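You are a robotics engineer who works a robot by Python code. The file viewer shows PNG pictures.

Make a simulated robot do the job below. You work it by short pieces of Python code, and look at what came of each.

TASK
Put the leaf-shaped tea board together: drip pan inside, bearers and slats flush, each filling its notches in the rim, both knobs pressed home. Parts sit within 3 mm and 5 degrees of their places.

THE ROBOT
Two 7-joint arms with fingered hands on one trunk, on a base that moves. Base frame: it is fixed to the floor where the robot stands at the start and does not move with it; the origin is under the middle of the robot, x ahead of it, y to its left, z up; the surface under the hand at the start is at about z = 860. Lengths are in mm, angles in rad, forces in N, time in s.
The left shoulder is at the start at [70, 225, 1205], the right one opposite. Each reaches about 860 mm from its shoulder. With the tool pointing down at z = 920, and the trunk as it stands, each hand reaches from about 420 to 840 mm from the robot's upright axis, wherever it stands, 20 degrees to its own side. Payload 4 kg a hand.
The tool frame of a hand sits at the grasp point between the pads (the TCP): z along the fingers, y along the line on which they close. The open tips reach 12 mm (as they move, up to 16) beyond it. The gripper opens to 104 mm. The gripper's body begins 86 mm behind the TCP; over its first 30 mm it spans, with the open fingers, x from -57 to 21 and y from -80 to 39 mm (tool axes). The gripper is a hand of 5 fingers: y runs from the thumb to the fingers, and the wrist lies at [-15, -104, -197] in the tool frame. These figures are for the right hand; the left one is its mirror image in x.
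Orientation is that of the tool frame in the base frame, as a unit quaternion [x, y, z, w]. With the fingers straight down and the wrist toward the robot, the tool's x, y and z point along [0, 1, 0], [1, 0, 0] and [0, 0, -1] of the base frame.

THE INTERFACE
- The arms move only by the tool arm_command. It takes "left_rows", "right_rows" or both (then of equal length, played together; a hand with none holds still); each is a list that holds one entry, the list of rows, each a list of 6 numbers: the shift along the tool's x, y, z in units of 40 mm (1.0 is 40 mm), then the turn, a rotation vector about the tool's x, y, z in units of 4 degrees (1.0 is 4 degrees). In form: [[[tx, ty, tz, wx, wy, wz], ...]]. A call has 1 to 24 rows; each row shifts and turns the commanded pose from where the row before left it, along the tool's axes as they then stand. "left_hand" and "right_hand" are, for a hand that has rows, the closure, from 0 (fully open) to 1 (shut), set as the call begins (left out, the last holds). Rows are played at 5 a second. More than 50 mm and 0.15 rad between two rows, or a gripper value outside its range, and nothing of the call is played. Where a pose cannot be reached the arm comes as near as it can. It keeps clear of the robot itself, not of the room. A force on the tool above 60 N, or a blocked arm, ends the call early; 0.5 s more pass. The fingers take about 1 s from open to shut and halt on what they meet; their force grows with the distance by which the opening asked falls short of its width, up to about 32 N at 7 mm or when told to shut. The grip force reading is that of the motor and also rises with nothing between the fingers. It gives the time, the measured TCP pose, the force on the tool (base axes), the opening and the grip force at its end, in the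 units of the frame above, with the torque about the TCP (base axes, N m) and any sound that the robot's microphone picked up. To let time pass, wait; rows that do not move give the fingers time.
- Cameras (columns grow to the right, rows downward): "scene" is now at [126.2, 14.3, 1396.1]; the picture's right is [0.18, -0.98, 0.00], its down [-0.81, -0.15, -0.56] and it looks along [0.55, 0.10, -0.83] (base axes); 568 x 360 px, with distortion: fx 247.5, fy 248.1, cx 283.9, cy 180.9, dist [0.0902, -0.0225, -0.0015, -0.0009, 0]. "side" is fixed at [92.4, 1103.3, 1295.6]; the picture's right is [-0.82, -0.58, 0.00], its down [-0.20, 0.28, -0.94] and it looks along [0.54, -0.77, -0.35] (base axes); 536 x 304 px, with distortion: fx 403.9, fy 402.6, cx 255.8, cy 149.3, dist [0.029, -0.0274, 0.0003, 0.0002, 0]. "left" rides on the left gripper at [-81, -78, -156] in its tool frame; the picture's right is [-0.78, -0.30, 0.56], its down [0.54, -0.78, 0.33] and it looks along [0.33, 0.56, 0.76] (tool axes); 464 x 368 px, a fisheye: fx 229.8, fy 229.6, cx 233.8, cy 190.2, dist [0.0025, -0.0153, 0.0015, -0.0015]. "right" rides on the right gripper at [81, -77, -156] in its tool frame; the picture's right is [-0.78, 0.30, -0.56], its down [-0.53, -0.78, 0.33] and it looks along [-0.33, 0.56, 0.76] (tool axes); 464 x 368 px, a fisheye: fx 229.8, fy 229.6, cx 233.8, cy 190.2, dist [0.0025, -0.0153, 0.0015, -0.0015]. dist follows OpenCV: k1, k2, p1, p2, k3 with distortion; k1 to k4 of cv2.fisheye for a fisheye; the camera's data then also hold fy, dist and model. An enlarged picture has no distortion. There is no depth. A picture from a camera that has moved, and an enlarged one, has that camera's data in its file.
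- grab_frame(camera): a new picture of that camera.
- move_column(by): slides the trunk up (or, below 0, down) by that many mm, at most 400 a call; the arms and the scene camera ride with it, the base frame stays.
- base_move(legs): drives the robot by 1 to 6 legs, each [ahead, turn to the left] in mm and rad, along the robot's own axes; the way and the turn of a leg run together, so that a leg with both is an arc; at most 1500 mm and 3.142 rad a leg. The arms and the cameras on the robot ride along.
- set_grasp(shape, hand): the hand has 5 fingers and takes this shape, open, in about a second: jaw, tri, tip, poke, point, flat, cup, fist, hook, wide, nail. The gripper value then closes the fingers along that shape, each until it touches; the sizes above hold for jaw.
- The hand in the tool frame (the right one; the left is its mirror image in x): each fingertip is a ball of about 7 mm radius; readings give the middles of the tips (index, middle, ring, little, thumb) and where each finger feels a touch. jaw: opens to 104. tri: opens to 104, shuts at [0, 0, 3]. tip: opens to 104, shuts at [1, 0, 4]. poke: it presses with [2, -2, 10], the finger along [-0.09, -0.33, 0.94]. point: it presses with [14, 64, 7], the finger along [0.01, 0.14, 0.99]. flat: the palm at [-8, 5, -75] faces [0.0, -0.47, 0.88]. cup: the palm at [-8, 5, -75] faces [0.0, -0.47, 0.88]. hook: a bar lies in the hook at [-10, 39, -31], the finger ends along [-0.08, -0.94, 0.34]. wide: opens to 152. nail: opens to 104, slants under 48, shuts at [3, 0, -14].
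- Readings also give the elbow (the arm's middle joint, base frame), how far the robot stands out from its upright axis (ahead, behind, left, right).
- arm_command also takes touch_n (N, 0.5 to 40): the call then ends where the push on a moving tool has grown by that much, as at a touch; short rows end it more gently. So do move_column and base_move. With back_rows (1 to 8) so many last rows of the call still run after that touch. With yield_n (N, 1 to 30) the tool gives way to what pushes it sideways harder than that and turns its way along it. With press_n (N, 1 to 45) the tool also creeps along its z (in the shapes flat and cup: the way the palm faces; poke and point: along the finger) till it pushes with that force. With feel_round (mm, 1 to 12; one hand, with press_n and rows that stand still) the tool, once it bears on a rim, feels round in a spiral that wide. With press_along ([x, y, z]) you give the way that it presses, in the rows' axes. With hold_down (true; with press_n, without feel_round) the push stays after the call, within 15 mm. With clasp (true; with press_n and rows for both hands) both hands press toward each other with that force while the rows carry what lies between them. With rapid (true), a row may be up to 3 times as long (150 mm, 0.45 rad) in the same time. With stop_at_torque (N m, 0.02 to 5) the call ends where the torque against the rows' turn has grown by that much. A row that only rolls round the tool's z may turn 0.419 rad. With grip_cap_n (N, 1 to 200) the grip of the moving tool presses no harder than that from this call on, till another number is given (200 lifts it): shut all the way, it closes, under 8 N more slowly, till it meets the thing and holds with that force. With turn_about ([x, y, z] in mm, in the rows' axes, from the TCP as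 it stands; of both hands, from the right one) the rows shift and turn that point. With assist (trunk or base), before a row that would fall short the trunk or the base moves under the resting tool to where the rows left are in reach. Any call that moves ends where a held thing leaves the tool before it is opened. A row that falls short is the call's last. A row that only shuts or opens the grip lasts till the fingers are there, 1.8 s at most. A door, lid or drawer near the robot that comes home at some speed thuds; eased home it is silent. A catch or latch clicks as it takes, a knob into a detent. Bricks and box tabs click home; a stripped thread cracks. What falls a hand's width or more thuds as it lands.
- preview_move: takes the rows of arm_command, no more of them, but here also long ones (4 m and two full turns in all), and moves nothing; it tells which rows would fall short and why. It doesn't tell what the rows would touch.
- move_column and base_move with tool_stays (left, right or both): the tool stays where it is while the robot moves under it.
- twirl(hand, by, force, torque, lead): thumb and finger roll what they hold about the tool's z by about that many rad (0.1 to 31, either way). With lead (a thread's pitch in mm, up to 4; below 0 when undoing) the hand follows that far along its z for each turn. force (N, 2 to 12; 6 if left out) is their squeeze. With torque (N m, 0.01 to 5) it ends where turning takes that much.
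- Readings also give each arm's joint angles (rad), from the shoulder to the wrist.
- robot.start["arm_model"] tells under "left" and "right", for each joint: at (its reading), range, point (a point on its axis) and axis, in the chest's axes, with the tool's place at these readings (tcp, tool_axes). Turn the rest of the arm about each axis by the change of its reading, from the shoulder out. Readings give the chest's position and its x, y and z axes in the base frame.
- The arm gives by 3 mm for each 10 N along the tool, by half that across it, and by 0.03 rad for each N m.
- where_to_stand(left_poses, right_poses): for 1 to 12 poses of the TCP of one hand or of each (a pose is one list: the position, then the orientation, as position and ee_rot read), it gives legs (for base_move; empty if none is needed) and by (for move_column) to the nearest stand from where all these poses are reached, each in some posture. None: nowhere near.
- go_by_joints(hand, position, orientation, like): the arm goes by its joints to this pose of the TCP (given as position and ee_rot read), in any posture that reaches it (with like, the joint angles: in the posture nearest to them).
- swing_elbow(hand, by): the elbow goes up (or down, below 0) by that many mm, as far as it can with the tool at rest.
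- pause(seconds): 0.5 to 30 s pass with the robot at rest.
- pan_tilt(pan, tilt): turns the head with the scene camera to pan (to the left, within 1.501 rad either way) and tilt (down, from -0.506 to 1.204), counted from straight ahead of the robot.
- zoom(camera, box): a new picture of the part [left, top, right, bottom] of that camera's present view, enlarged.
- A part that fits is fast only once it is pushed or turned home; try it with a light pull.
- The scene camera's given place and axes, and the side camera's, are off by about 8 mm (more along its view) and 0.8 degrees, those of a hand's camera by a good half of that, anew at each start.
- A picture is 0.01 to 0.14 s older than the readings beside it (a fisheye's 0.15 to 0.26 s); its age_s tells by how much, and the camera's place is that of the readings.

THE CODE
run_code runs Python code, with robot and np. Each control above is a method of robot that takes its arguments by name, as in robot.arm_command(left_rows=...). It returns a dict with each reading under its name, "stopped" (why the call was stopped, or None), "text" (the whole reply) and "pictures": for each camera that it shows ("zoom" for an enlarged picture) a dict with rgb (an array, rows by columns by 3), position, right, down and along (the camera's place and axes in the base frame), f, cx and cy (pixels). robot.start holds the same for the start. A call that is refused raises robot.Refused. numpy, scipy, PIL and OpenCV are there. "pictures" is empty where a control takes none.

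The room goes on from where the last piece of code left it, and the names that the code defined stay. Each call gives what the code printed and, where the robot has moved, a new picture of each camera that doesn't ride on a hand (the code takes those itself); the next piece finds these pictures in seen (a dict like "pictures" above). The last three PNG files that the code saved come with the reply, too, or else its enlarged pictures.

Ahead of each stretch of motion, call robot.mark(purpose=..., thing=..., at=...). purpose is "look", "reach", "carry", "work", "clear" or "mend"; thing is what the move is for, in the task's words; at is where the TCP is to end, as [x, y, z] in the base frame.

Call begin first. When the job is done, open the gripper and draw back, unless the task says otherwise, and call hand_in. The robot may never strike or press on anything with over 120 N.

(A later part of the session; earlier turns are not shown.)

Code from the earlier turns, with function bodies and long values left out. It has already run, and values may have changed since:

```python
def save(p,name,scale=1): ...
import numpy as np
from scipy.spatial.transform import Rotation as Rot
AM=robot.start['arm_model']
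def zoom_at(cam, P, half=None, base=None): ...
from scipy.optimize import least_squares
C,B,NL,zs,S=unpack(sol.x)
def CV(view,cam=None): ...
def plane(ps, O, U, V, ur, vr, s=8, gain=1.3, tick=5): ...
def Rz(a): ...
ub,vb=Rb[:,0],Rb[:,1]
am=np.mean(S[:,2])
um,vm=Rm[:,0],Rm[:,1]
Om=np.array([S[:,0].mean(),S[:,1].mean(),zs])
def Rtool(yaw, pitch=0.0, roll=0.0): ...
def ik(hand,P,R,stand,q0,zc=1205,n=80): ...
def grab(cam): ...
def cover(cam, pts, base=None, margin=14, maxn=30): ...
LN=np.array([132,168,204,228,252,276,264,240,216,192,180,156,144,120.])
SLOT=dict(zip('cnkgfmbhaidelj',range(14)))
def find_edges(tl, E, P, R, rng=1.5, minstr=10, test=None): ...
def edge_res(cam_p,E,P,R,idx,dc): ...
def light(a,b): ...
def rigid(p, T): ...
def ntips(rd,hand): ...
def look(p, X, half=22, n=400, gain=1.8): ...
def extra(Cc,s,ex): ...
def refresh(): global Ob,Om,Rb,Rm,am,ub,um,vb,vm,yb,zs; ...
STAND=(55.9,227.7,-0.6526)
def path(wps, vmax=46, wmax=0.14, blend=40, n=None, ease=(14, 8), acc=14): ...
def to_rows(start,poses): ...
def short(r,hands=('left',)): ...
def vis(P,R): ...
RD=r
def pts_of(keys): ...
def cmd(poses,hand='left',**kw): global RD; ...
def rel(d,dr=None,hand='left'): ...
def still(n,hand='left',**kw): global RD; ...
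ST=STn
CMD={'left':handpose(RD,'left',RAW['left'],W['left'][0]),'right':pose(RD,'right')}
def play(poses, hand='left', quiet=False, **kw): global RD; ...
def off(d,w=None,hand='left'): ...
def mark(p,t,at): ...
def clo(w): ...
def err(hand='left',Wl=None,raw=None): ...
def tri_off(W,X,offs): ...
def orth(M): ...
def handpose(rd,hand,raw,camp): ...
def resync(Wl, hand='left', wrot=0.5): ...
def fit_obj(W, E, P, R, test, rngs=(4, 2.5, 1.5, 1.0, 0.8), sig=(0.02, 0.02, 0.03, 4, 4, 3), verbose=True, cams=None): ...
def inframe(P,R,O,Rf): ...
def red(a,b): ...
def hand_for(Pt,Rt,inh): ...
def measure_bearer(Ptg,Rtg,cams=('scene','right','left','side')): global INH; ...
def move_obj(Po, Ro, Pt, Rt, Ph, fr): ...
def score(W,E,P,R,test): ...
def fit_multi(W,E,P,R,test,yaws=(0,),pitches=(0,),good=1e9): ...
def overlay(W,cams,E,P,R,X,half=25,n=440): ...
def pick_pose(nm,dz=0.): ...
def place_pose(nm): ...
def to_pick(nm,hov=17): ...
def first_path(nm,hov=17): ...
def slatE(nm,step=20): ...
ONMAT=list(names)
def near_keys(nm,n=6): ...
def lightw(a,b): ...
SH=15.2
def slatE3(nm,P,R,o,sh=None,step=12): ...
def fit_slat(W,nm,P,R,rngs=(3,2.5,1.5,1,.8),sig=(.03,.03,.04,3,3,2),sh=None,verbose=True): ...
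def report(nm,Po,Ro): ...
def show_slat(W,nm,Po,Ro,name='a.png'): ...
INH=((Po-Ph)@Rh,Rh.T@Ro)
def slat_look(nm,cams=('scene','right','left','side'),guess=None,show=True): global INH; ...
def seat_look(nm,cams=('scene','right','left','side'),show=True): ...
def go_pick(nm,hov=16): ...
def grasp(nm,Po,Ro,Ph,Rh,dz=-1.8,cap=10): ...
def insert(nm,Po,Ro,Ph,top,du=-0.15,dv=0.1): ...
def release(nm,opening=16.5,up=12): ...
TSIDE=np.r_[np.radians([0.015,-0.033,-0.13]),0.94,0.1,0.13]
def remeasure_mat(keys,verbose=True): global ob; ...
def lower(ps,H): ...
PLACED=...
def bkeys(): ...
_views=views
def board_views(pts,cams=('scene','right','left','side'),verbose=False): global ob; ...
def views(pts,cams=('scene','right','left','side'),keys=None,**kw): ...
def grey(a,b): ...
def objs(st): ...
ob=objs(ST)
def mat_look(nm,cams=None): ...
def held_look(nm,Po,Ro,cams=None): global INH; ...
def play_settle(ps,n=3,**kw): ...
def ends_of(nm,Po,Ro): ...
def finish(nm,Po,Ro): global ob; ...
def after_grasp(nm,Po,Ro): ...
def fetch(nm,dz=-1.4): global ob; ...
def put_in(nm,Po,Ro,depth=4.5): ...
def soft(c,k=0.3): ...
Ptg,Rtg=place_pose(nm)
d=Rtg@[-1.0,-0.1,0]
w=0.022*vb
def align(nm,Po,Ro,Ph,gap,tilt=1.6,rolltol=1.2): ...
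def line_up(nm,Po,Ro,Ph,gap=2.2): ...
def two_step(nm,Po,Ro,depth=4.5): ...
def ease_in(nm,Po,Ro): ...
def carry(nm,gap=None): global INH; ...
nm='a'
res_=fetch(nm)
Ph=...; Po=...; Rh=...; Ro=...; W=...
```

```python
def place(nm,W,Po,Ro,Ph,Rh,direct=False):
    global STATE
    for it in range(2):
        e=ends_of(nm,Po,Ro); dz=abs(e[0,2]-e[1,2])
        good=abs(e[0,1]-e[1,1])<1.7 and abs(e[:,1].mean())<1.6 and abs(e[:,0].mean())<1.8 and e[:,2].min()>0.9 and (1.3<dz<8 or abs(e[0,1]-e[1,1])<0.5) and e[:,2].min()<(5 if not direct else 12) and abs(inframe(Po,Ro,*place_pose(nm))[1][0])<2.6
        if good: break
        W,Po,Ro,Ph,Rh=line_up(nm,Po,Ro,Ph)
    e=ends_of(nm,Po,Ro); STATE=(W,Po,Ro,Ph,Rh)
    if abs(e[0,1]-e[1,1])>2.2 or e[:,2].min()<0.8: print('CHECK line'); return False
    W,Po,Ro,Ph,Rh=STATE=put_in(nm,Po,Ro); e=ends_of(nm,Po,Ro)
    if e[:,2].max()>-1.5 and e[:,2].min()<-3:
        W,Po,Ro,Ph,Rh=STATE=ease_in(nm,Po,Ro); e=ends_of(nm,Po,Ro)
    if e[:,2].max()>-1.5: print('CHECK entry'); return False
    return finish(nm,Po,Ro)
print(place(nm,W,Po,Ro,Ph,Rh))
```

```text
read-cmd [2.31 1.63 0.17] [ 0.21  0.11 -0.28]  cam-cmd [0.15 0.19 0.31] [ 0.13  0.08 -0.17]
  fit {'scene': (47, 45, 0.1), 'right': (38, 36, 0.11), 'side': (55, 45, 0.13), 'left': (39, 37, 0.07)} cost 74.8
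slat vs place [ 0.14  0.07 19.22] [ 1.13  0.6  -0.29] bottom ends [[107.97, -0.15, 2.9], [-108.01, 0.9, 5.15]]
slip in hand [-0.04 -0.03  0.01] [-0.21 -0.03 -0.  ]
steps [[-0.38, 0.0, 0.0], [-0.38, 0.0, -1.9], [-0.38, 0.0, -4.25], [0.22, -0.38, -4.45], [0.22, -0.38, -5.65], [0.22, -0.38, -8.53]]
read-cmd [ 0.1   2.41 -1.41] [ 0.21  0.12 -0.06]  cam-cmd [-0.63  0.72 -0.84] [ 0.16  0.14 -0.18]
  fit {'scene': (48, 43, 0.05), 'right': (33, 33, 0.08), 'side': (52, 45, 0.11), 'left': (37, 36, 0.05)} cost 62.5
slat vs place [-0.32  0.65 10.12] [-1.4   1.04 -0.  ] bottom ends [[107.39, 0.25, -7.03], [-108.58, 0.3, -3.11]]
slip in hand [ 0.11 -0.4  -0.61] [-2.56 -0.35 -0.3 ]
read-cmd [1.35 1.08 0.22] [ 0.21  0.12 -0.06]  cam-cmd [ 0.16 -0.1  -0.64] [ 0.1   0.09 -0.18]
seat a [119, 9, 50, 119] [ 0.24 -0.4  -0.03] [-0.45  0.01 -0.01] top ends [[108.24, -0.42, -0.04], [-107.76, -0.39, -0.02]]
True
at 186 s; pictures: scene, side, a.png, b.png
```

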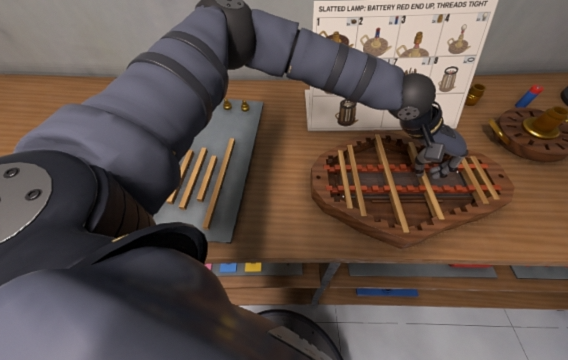

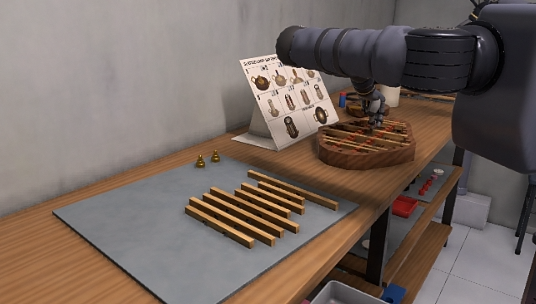

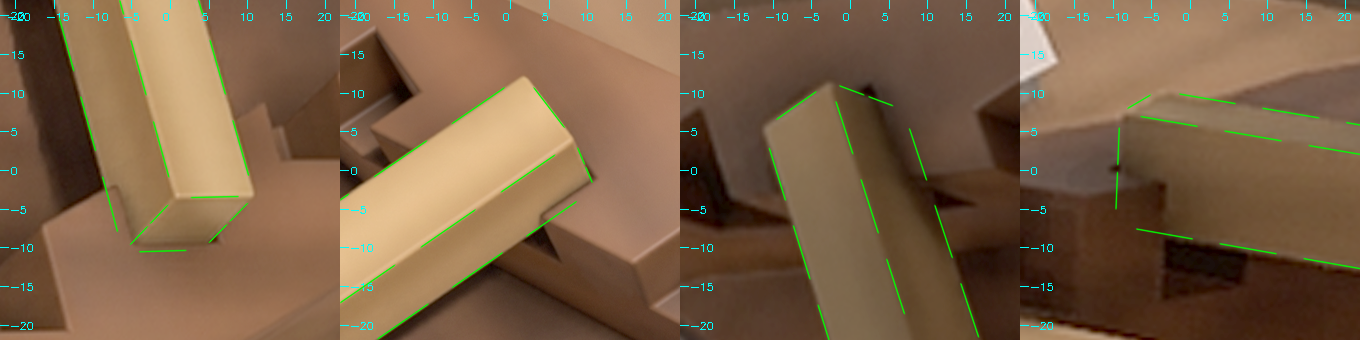

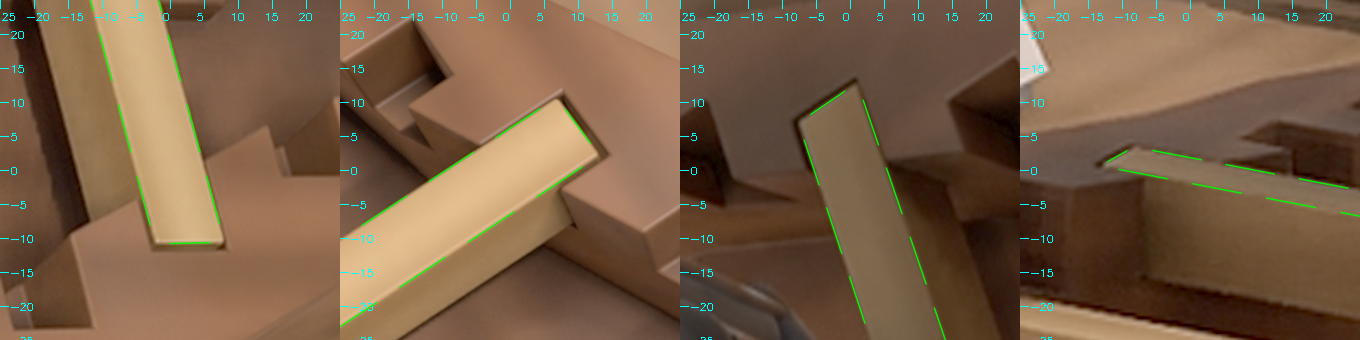

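```python
def go_pick(nm,hov=16):
    P,R=CMD['left']; Pb,Rg=pick_pose(nm,hov)
    mark('reach','slat',pick_pose(nm)[0])
    ps=path([(P,R),(np.r_[P[:2],max(P[2]+6,940)],R),(np.r_[Pb[:2],935],Rg),(Pb,Rg)],blend=[15,28],ease=(16,7),vmax=49,acc=15)
    return play_settle(ps,n=3,left_hand=clo(17.2),quiet=True)
def nbrs(nm):
    s=SLOT[nm]; taken=[SLOT[k] for k in PLACED]; return (s-1 in taken or s==0),(s+1 in taken or s==13)   # thumb side, finger side
def finish(nm,Po,Ro):
    global ob
    Ptg,Rtg=place_pose(nm); e=ends_of(nm,Po,Ro); s=SLOT[nm]; th,fi=nbrs(nm)
    H=(Po-Ptg)[2]-(99 if th else 9.5 if fi else 2.5); d=Rtg@[-0.6*e[:,0].mean(),-0.6*e[:,1].mean(),0]
    if H>1.2:
        r=play([off(d-[0,0,z]) for z in [z for z in (1.5,4,7) if z<H-1]+[H]],touch_n=3,quiet=True)
        if r['stopped']: short(r)
    r=release(nm,opening=14.1 if th or fi else 17.2); W,Po,Ro=seat_look(nm); L=LN[s]/2
    ok=np.abs((Po+np.outer([L,-L],Ro[:,0])-Ptg)[:,2]).max()<0.7
    if ok: PLACED[nm]=(Po,Ro); ob=objs(ST)
    return ok
def put_in(nm,Po,Ro,depth=None):
    depth=depth or (4.0 if nbrs(nm)[0] else 4.6)
    ps=two_step(nm,Po,Ro,depth); r=play(ps+[ps[-1]]*2,touch_n=3,quiet=True)
    if r['stopped']: short(r)
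    return slat_look(nm)
nm='b'; res_=fetch(nm,dz=-1.0)
if res_: W,Po,Ro,Ph,Rh=res_
```

```text
left 13 n 69 inl 61 mad 0.075 T [-0.04  0.14 -0.15] [-0.93 -1.13 -0.5 ]
read-cmd [ 1.28  1.91 -0.3 ] [-0.11  0.25  0.08]  cam-cmd [-0.59  0.74 -0.43] [-0.19  0.39  0.16]
  fit {'left': (20, 20, 0.05), 'side': (28, 28, 0.03)}
hand vs slat [-0.23 -0.36 -0.19] [-0.64  0.59 14.61]
t 192.2 left P [529.5 346.3 885.3] yaw -97.34 z [-0.012, -0.061, -0.998] F [0.4, 0.1, 0.2] T [-0.02, 0.02, 0.01] w 7.1 g 10.3 q [1.684, 1.937, -2.082, 2.115, 2.002, -0.848, -1.173]
    ['left_mean force: [0.13, -0.1, 0.19]', 'left_touch: [[-8.6, 6.0, 4.7], [8.0, 6.1, 4.4], -, -, [-0.4, -6.6, 3.0]]', 'right_mean force: [0.07, 0.01, 0.12]', "left joints allow a turn about the tool's z of: [2.967, -1.222]"]
  fit {'left': (41, 40, 0.06), 'side': (44, 41, 0.03)} cost 21.1
slat moved [-0.36 -0.47  0.35] [-1.21 -0.63  0.7 ] in tool [-1.04 -0.23 -0.54]
read-cmd [2.41 1.09 1.11] [-0.11  0.25  0.16]  cam-cmd [-0.02 -0.07  0.39] [-0.18  0.32  0.26]
[-177.57    0.96   -0.46]
t 196.0 left P [504.4 -80.9 931.9] yaw -91.60 z [-0.01, -0.016, -1.0] F [0.1, 0.3, -0.6] T [0.0, 0.0, -0.01] w 7.0 g 10.3 q [1.623, 0.585, -1.857, 1.747, 1.37, -0.667, 0.328]
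    ['left_mean force: [-0.19, -0.03, -0.33]', 'left_touch: [[-7.7, 6.3, 4.4], [6.8, 6.6, 4.5], -, -, [0.2, -5.6, 3.4]]', 'right_mean force: [0.22, -0.14, 0.14]', "left joints allow a turn about the tool's z of: [2.793, -2.967]"]
read-cmd [1.37 3.71 1.31] [-0.08  0.22 -0.07]  cam-cmd [0.04 1.84 0.9 ] [-0.1   0.13 -0.02]
  fit {'scene': (48, 47, 0.06), 'right': (41, 36, 0.12), 'side': (69, 53, 0.22), 'left': (46, 43, 0.05)} cost 111.7
slat vs place [ 0.52  2.11 26.62] [ 1.07 -0.05 -1.36] bottom ends [[132.5, -0.73, 11.51], [-131.43, 5.52, 11.33]]
slip in hand [ 0.51 -0.27 -0.41] [1.19 0.15 1.33]
at 196 s; pictures: scene, side, a.png
```

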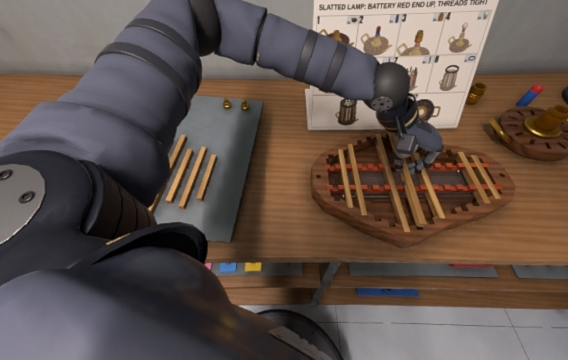

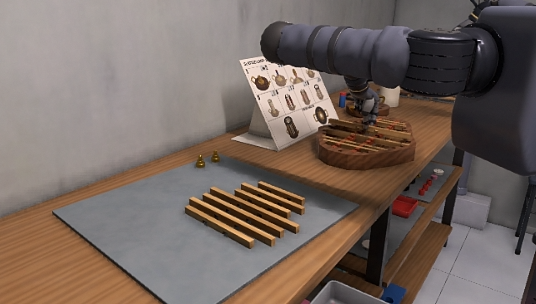

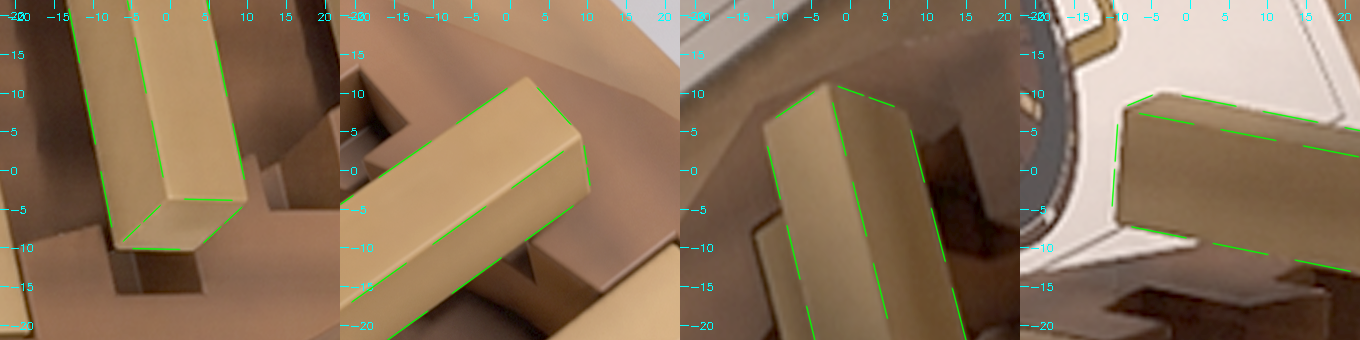

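```python
print(place(nm,W,Po,Ro,Ph,Rh))
```

```text
read-cmd [0.14 2.29 1.43] [-0.09  0.3  -0.06]  cam-cmd [-1.02  0.37  1.03] [-0.11  0.2  -0.05]
  fit {'scene': (50, 48, 0.05), 'right': (41, 40, 0.07), 'side': (69, 50, 0.22), 'left': (50, 47, 0.06)} cost 106.6
slat vs place [-1.35 -1.8  19.17] [ 1.09  0.67 -0.03] bottom ends [[130.46, -1.55, 2.44], [-133.52, -1.46, 5.51]]
slip in hand [-0.11  0.02 -0.03] [ 0.02  0.09 -0.  ]
steps [[0.0, 1.3, 0.0], [0.0, 1.3, -1.44], [0.0, 1.3, -4.24], [1.53, 1.3, -4.44], [1.53, 1.3, -5.64], [1.53, 1.3, -7.97]]
read-cmd [0.39 1.51 0.91] [-0.09  0.3  -0.06]  cam-cmd [-0.16  0.21  0.12] [-0.12  0.19 -0.05]
  fit {'scene': (49, 47, 0.05), 'right': (39, 37, 0.04), 'side': (59, 58, 0.17), 'left': (49, 46, 0.06)} cost 58.9
slat vs place [ 0.99 -0.64 10.27] [1.2  0.19 0.01] bottom ends [[132.94, -0.3, -5.36], [-131.06, -0.35, -4.49]]
slip in hand [-0.05  0.01  0.01] [ 0.12  0.47 -0.03]
read-cmd [0.79 0.01 0.81] [-0.09  0.3  -0.06]  cam-cmd [-0.95  0.49  0.26] [-0.13  0.19 -0.02]
seat b [148, 15, 147, 148] [-0.36  0.11  0.11] [-0.42 -0.01 -0.1 ] top ends [[131.64, -0.13, 0.14], [-132.36, 0.34, 0.08]]
True
at 201 s; pictures: scene, side, a.png, b.png
```

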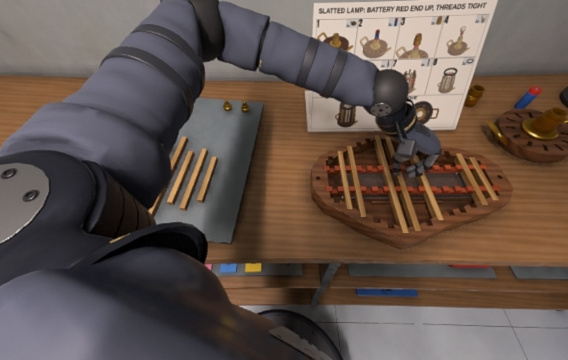

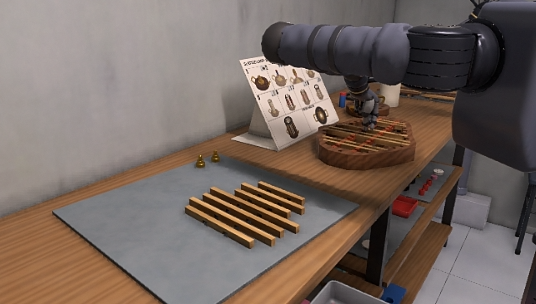

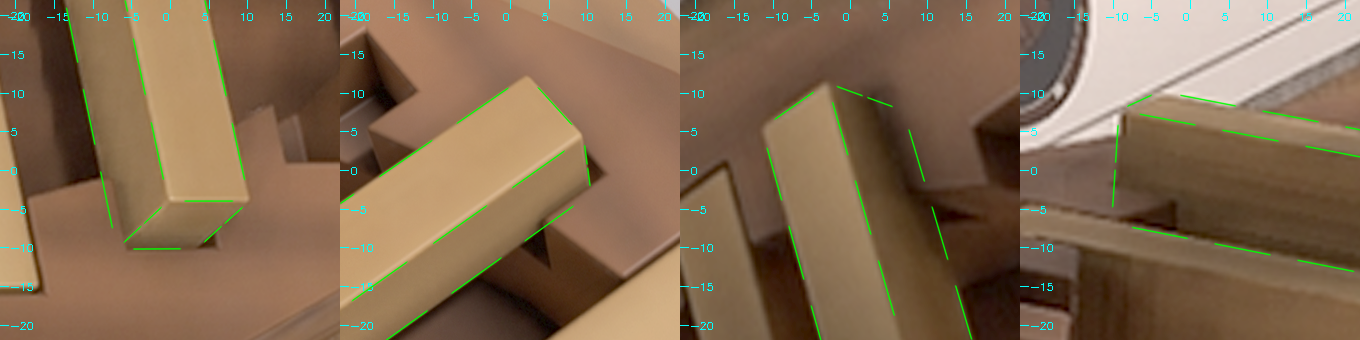

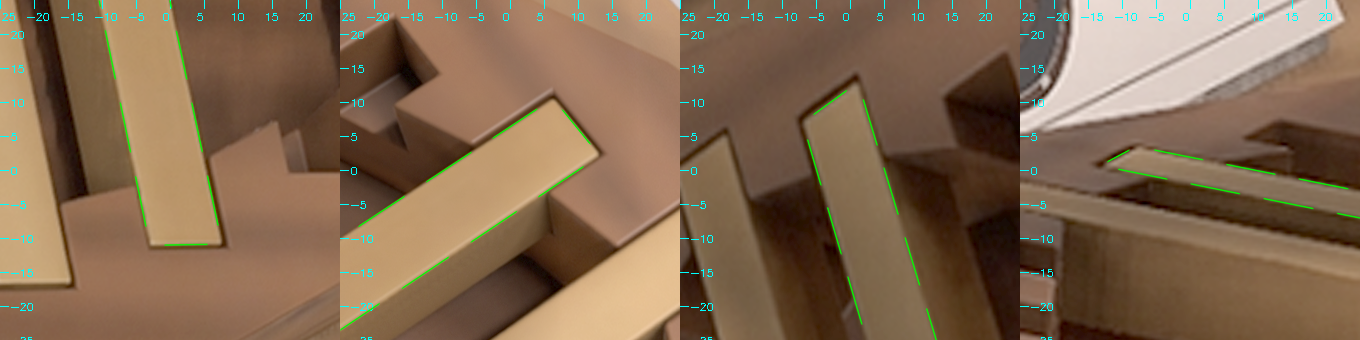

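```python
def after_grasp(nm,Po,Ro):
    W=held_look(nm,Po,Ro); print(np.degrees(Rot.from_matrix(INH[1]).as_euler('xyz')))
    tc=[l for l in RD['text'].split('\n') if l.startswith('left_touch')]
    if INH[0][2]>1.1 or not tc or tc[0].count('[')<4: print('CHECK grip'); save(zoom_at('side',CMD['left'][0]),'b.png',2); return None
    CMD['left']=(handpose(RD,'left',None,W['left'][0])[0],CMD['left'][1])
    r=carry(nm); return slat_look(nm)
def carry(nm,gap=None):
    global INH
    INH=(INH[0]+[0.5,-0.3,0],Rot.from_rotvec(np.radians([-0.7,-0.5,0.3])).as_matrix()@INH[1])
    gap=gap or 4.5+LN[SLOT[nm]]/2*0.035
    Ptg,Rtg=place_pose(nm); Pe,Re=hand_for(Ptg+[0,0,SH+gap],Rtg,INH); P,R=CMD['left']
    mark('carry','slat',Pe-[0,0,5+gap])
    ps=path([(P,R),(np.r_[P[:2],946],R),(np.r_[Pe[:2],950],Re),(Pe,Re)],blend=[38,22],ease=(9,5),vmax=49,acc=15)
    ONMAT.remove(nm); return play_settle(ps,n=4)
nm='c'; res_=fetch(nm,dz=0.0)
if res_: W,Po,Ro,Ph,Rh=res_; print(INH[0])
```

```text
left 12 n 63 inl 57 mad 0.077 T [-0.04  0.04 -0.14] [-0.23 -2.52 -0.39]
read-cmd [ 2.2   0.98 -0.7 ] [-0.11  0.24  0.04]  cam-cmd [-0.26 -0.08 -0.77] [-0.17  0.26  0.03]
  fit {'left': (9, 8, 0.02), 'side': (15, 15, 0.04)}
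hand vs slat [-0.19 -0.27  0.03] [-0.11  0.05 14.27]
t 207.0 left P [531.5 381.2 886.3] yaw -97.34 z [-0.012, -0.059, -0.998] F [0.5, -0.5, -0.8] T [0.01, 0.0, -0.01] w 7.2 g 9.7 q [1.703, 2.004, -2.101, 2.054, 2.047, -0.918, -1.299]
    ['left_mean force: [-0.07, -0.1, 0.36]', 'left_touch: [[-8.1, 6.9, 3.6], [7.6, 6.3, 3.9], -, -, [0.1, -6.3, 3.6]]', 'right_mean force: [0.01, 0.03, 0.07]', "left joints allow a turn about the tool's z of: [2.793, -0.698]"]
  fit {'left': (14, 12, 0.05), 'side': (26, 24, 0.08)} cost 17.9
slat moved [0.02 0.06 0.87] [-0.29  0.05 -0.86] in tool [ 0.94 -0.08 -0.41]
read-cmd [0.49 2.54 0.77] [0.01 0.24 0.13]  cam-cmd [-1.18 -0.01 -0.3 ] [-0.12  0.3   0.06]
[-176.7     0.21    0.87]
t 208.4 left P [529.3 342.8 945.4] yaw -96.31 z [-0.007, -0.062, -0.998] F [-0.3, 0.1, -0.1] T [-0.03, 0.0, 0.0] w 0.2 g 5.2 q [1.691, 1.97, -1.901, 2.178, 2.004, -0.976, -1.026]
STOPPED: stopped in row 5 (left hand): the held thing left the tool; the commanded pose is now the measured one
    ["left joints allow a turn about the tool's z of: [2.793, -0.873]", 'stopped in row 5 (left hand): the held thing left the tool; the commanded pose is now the measured one']
read-cmd [1.67 2.55 1.07] [0.   0.24 0.13]  cam-cmd [-1.67 11.04  5.9 ] [0.48 0.88 0.69]
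  fit {'scene': (5, 3, 0.28), 'right': (23, 17, 0.04), 'side': (3, 2, 0.18), 'left': (1, 1, 0.09)} cost 34.0
slat vs place [ 10.12 279.78  49.05] [-3.99  3.58  1.53] bottom ends [[75.03, 280.33, 29.74], [-56.66, 277.09, 38.09]]
slip in hand [-6.74  0.98 -4.11] [-3.58 -2.13 -7.5 ]
[-5.3   0.61 -4.52]
at 208 s; pictures: scene, side, a.png
```

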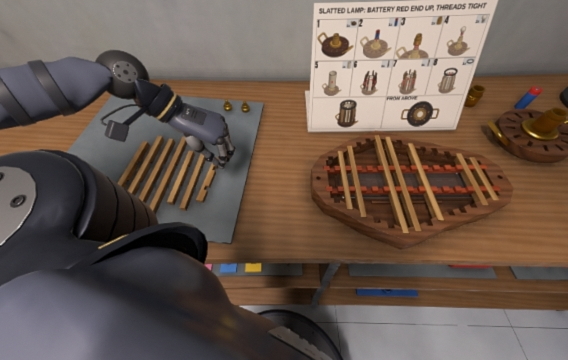

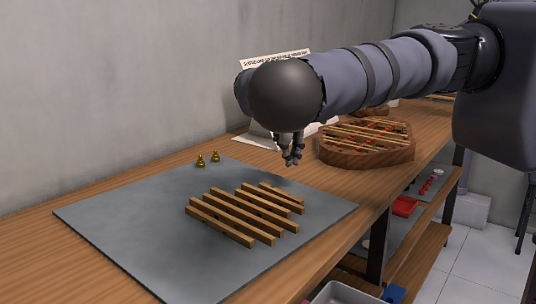

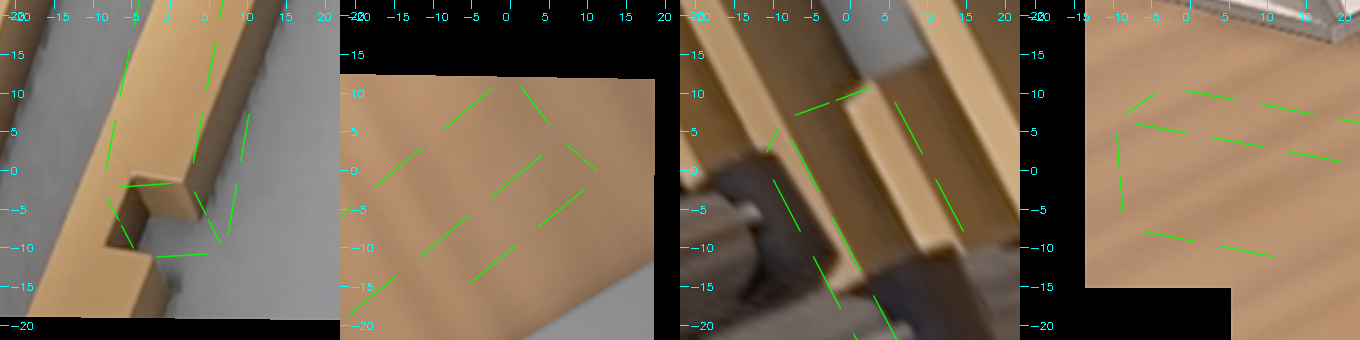

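```python
ONMAT=list('defghi'); Wm=remeasure_mat(ONMAT)
area=np.array([Om+um*u+vm*v for u in np.linspace(-90,90,7) for v in (-190,-150,-110)])
Wc,RAW=_views(area,cams=('scene','left'),keys=tuple(ONMAT)+('mat',),rngs=(4,3,2,1.2,.8))
Wc['side']=[rigid(t,TSIDE) for t in CV(cover('side',np.vstack([area,area-[0,0,15]])),'side')]
Ol=Om+[0,0,-SH+11.84]
save(np.hstack([plane(Wc[c],Ol,-vm,um,(100,200),(-95,95),s=4.5,tick=10) for c in ('scene','side','left')]),'a.png')
```

```text
d [-0.03  0.01  0.  ] [-0.    0.    0.06] 32
e [ 0.01 -0.02 -0.  ] [0.   0.01 0.02] 28
f [ 0.12 -0.04 -0.  ] [ 0. -0. -0.] 44
g [-0.01 -0.03 -0.  ] [ 0.01 -0.01  0.01] 40
h [ 0.   -0.03 -0.  ] [ 0.03 -0.01  0.01] 42
i [-0.03 -0.02 -0.  ] [ 0.03 -0.01 -0.07] 34
scene 6 n 68 inl 66 mad 0.054 T [ 0.98 -0.25 -0.12] [  2.58  -7.15 -12.46]
left 12 n 26 inl 25 mad 0.07 T [ 0.99  0.2  -0.34] [-0.41 -4.81  2.52]
at 208 s; pictures: a.png
```

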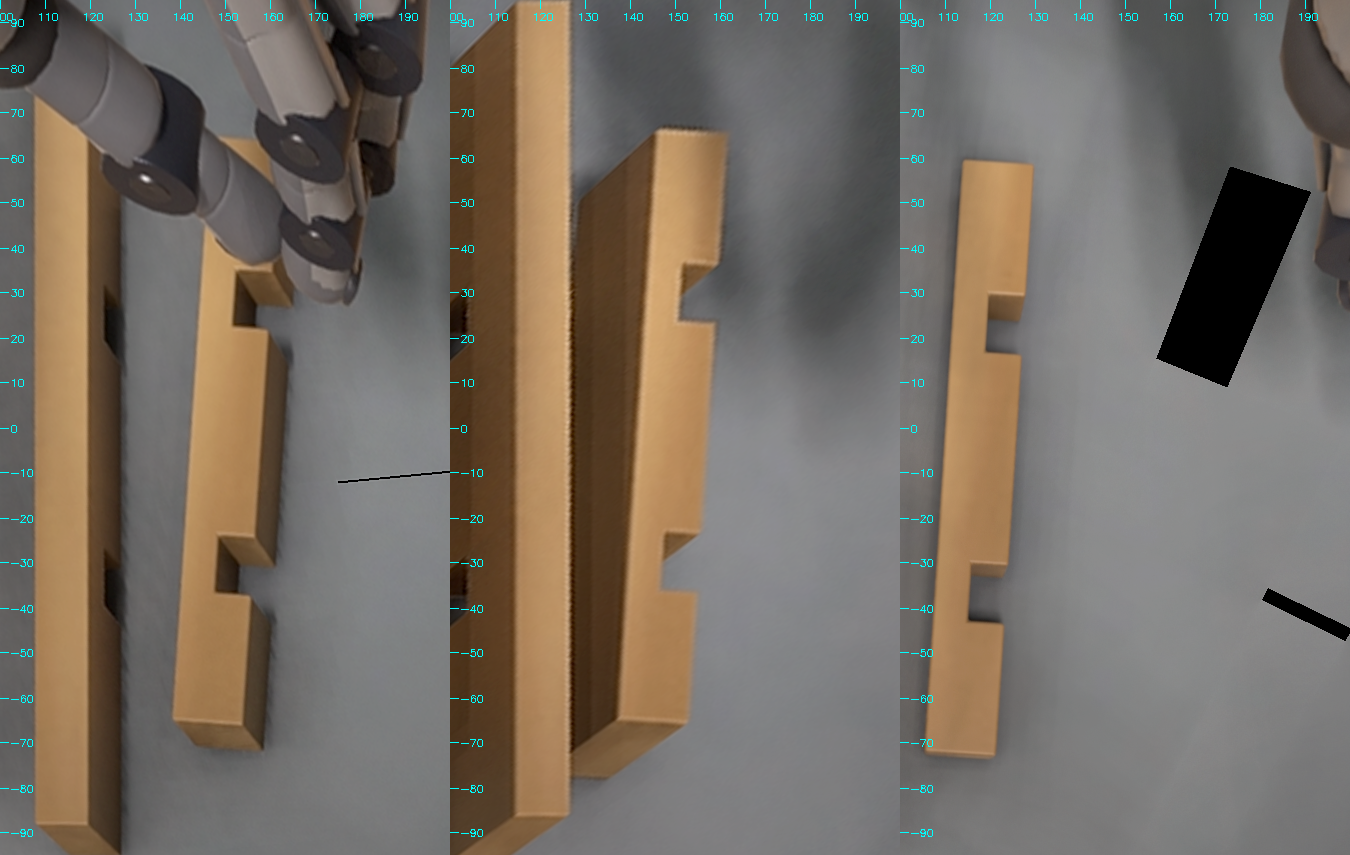

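```python
import inspect
names=[k for k,v in globals().items() if callable(v) and getattr(v,'__module__',None) in (None,'__main__','builtins') or (inspect.isfunction(v))]
names=[k for k in ob if len(k)==1]
print(names,[np.round(ob[k][1][:2]-ST['S'][i,:2],2).tolist() for i,k in enumerate(names)])
for i,k in enumerate(names): print(k,LN[SLOT[k]],SLOT[k],np.round([(np.r_[ST['S'][i,:2],zs]-Om)@um,(np.r_[ST['S'][i,:2],zs]-Om)@vm],1),np.degrees(ST['S'][i,2]-am).round(2))
print(ST['D'])
a=grab('scene'); b=grab('side'); save(a,'a.png',2); save(b,'b.png',2)
Pc_=Om-149.5*vm-[0,0,6]
save(zoom_at('side',Pc_,half=60),'c.png',2)
```

```text
['a', 'b', 'c', 'd', 'e', 'f', 'g', 'h', 'i', 'j', 'k', 'l', 'm', 'n'] [[0.0, 0.0], [0.0, 0.0], [0.0, 0.0], [0.0, 0.0], [0.0, 0.0], [0.0, 0.0], [0.0, 0.0], [0.0, 0.0], [0.0, 0.0], [0.0, 0.0], [0.0, 0.0], [0.0, 0.0], [0.0, 0.0], [0.0, 0.0]]
a 216.0 8 [  -0.  -214.9] 0.2
b 264.0 6 [   0.8 -182.5] 0.12
c 132.0 0 [   0.8 -149.8] -0.67
d 180.0 10 [  -0.  -115.5] 0.01
e 156.0 11 [ -0.  -82.5] 0.06
f 252.0 4 [  0.  -49.5] 0.04
g 228.0 3 [ -0.  -16.5] 0.05
h 240.0 7 [ 0.  16.5] -0.0
i 192.0 9 [-0.  47.8] -0.53
j 120.0 13 [-0.1 82.5] -0.05
k 204.0 2 [  1. 114.] -0.19
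l 144.0 12 [ -1.5 149. ] -2.78
m 276.0 5 [ -0.  185.4] 0.33
n 168.0 1 [  0.1 218.6] 1.07
{'nw': np.float64(13.056989890209667), 'nl': np.float64(1.787359677062359), 'sw': np.float64(11.837881420569692), 'sl': np.float64(-0.1973083306775837), 'sh': 15.6, 'bn': np.float64(190.6232757352974), 'bl': np.float64(379.7182594606978)}
at 208 s; pictures: a.png, b.png, c.png
```

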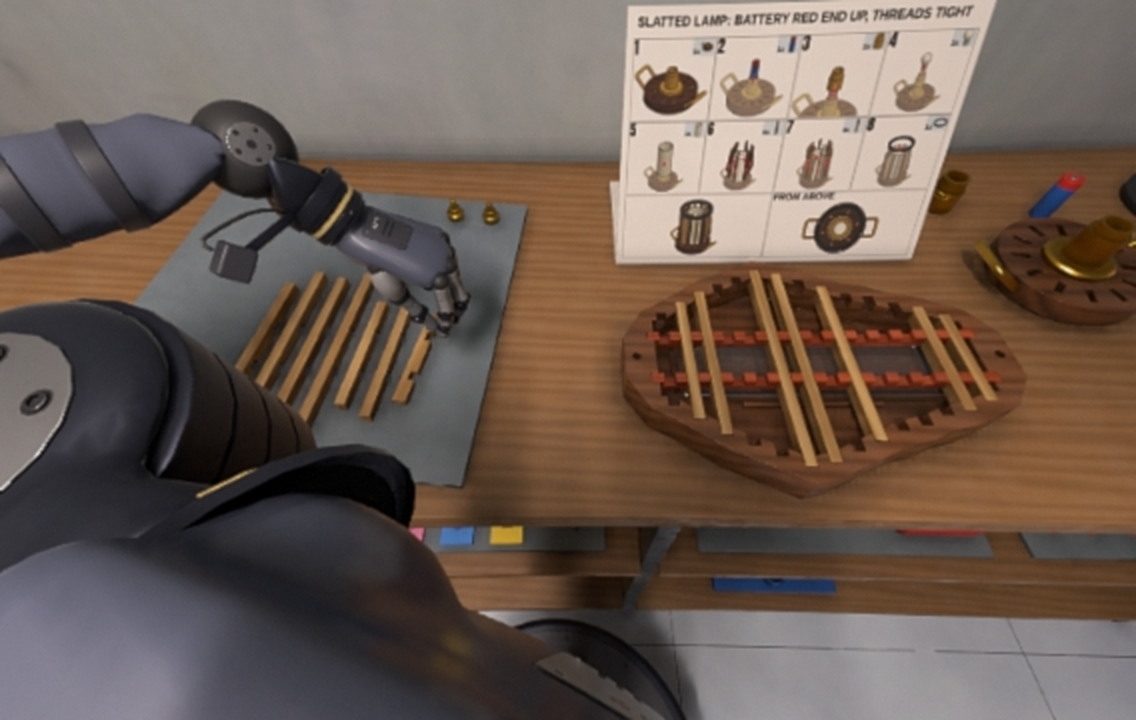

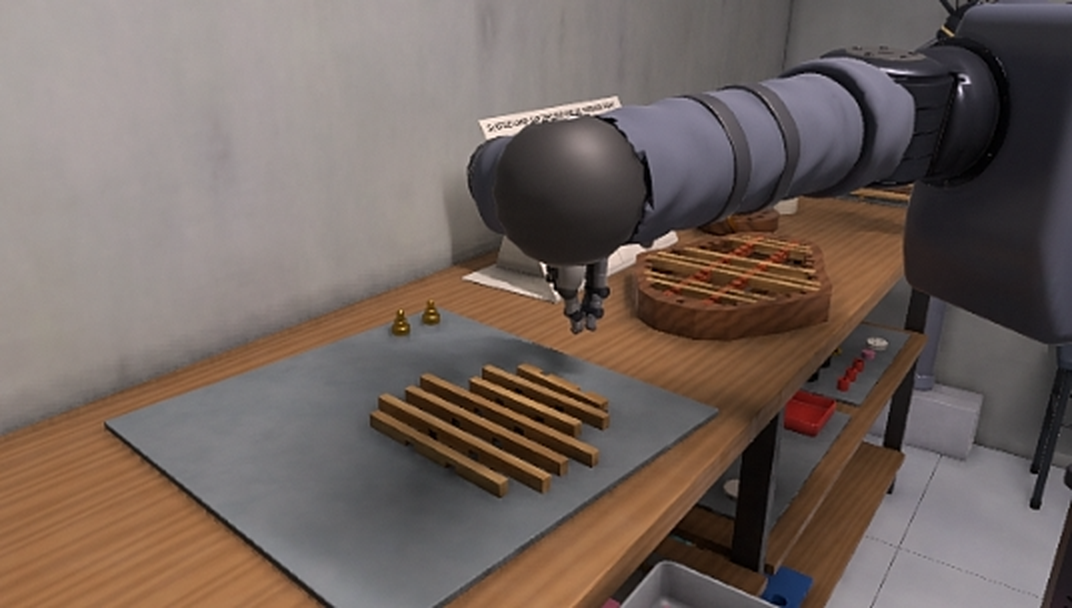

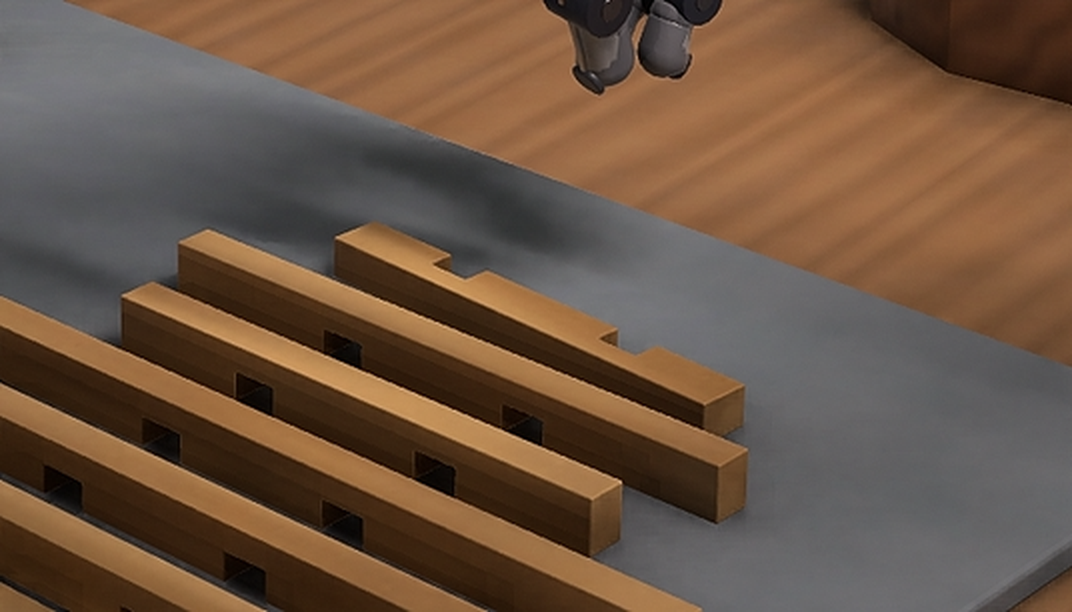

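```python
SW=ST['D']['sw']
def boxE(nm,P,R,o,step=10,crease=True,skip=()):
    # edges of a slat in any attitude, as seen from o ; frame: origin top centre, x length, z top normal
    L=LN[SLOT[nm]]+ST['D']['sl']; c=(o-P)@R; lo=np.array([-L/2,-SW/2,-SH]); hi=np.array([L/2,SW/2,0]); I=np.eye(3); E=[]
    for ax in range(3):
        a,b=[k for k in range(3) if k!=ax]
        for sa in (1,-1):
            for sb in (1,-1):
                ts=np.linspace(-L/2+6,L/2-6,int(L/step)+1) if ax==0 else [(lo[ax]+hi[ax])/2]
                for t in ts:
                    m=np.zeros(3); m[ax]=t; m[a]=hi[a] if sa>0 else lo[a]; m[b]=hi[b] if sb>0 else lo[b]
                    if ax==0 and m[2]<-1 and abs(abs(t)-30)<10.5: continue
                    if any(s0<m[0]<s1 for s0,s1 in skip): continue
                    d=(c-m)/np.linalg.norm(c-m); va,vb_=sa*d[a],sb*d[b]; hl=3.8 if ax!=1 else 3.2
                    if va>0.1 and vb_<-0.02: E.append([m,I[ax],sb*I[b],hl])
                    elif vb_>0.1 and va<-0.02: E.append([m,I[ax],sa*I[a],hl])
                    elif va>0.15 and vb_>0.15 and crease: E.append([m,I[ax],sb*I[b] if va>vb_ else sa*I[a],hl])
    return [np.array([e[k] for e in E],float) for k in range(4)]
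def fit_box(W,nm,P,R,rngs=(3,2.5,1.5,1,.8),sig=(.03,.03,.04,3,3,3),verbose=True,skip=(),test=None):
    x=np.zeros(6); sig=np.array(sig,float); ps=lambda x:(P+R@x[3:],R@Rot.from_rotvec(x[:3]).as_matrix()); test=test or lightw
    Es={c:boxE(nm,P,R,W[c][0]['position'],skip=skip) for c in W}
    for rg in rngs:
        ms={c:find_edges(W[c],Es[c],*ps(x),rg,test=test,minstr=8) for c in W}; cs=[c for c in W if len(ms[c][0])]
        f=lambda x:np.concatenate([edge_res(W[c][0],Es[c],*ps(x),ms[c][0],ms[c][1])/0.15 for c in cs]+[x/sig*.5])
        s=least_squares(f,x,loss='cauchy',f_scale=1.5 if rg<2 else 4,x_scale=[.003]*3+[1]*3); x=s.x
    st={c:(len(ms[c][0]),int((abs(rr:=edge_res(W[c][0],Es[c],*ps(x),ms[c][0],ms[c][1]))<.35).sum()),round(float(np.median(abs(rr))),2)) for c in cs}
    if verbose: print('  fit',st,'cost %.1f'%s.cost)
    return (*ps(x),sum(v[1] for v in st.values()))
def show_box(W,nm,P,R,name='a.png',half=80,n=560):
    save(np.hstack([overlay(W,[c],boxE(nm,P,R,W[c][0]['position']),P,R,[P-R[:,2]*7],half=half,n=n) for c in W]),name)
Rx=lambda a:Rot.from_rotvec([a,0,0]).as_matrix()
Rl0=Rz(am-np.radians(3.6))@Rx(-np.pi/2); Pl0=Om-149.5*vm+[0,0,-SH+SW/2]+Rl0[:,2]*SH/2
bp_=boxE('c',Pl0,Rl0,np.array([92,1103,1295.]))[0]@Rl0.T+Pl0
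keys=tuple('defg')
W,RAW=_views(bp_,cams=('scene',),keys=keys+('mat',),rngs=(4,3,2,1.2,.8))
W['side']=[rigid(t,TSIDE) for t in CV(cover('side',bp_),'side')]
Pl1,Rl1,n_=fit_box(W,'c',Pl0,Rl0,sig=(.001,.04,.001,3,.05,3))
print(inframe(Pl1-Rl1[:,2]*SH/2,Rl1@Rx(np.pi/2),Om,Rz(am)))
show_box(W,'c',Pl1,Rl1)
qL=np.array(RD['left_joint angles']); qR=np.array(RD['right_joint angles']); print(AM['left']['range'],AM['right']['range'])
resu=[]
for X in ([450,150,990],[480,200,970],[500,230,990],[520,150,1000],[450,250,1000],[520,250,1000]):
  for yw in (-60,-40,-20,0,20):
    for al in (0,15,30,45):
        RL=Rtool(np.radians(yw),0,np.radians(al)); RR=RL@Rx(-np.pi/2); PL=np.array(X,float); PR=PL-58*RL[:,0]
        q1,e1,m1,el1=ik('left',PL,RL,STAND,qL); q2,e2,m2,el2=ik('right',PR,RR,STAND,qR)
        if e1<2 and e2<2: resu.append((min(m1.min(),m2.min()),X,yw,al,q1.round(2),q2.round(2),el1.round(0),el2.round(0)))
for r in sorted(resu,key=lambda t:-t[0])[:25]: print(round(r[0],2),*r[1:])
```

```text
scene 7 n 52 inl 50 mad 0.056 T [ 1.21 -0.4  -0.18] [  1.59  -8.44 -15.05]
  fit {'scene': (24, 22, 0.07), 'side': (29, 26, 0.13)} cost 28.6
(array([   0.78, -150.04,   -9.67]), array([-0.04,  0.03, -3.69]))
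[[-1.15192, 2.96706], [-0.40143, 2.56563], [-2.56563, 2.56563], [0.03491, 2.51327], [-2.86234, 2.86234], [-2.00713, 2.00713], [-3.00197, 3.00197]] [[-1.15192, 2.96706], [-0.40143, 2.56563], [-2.56563, 2.56563], [0.03491, 2.51327], [-2.86234, 2.86234], [-2.00713, 2.00713], [-3.00197, 3.00197]]
0.01 [520, 150, 1000] -20 45 [ 1.72  0.98 -1.74  1.9   1.77 -1.55  1.21] [ 1.92 -0.39 -2.22  2.   -2.74  1.73 -0.68] [ 566.  451. 1232.] [ 287.  -55. 1295.]
at 208 s; pictures: a.png
```

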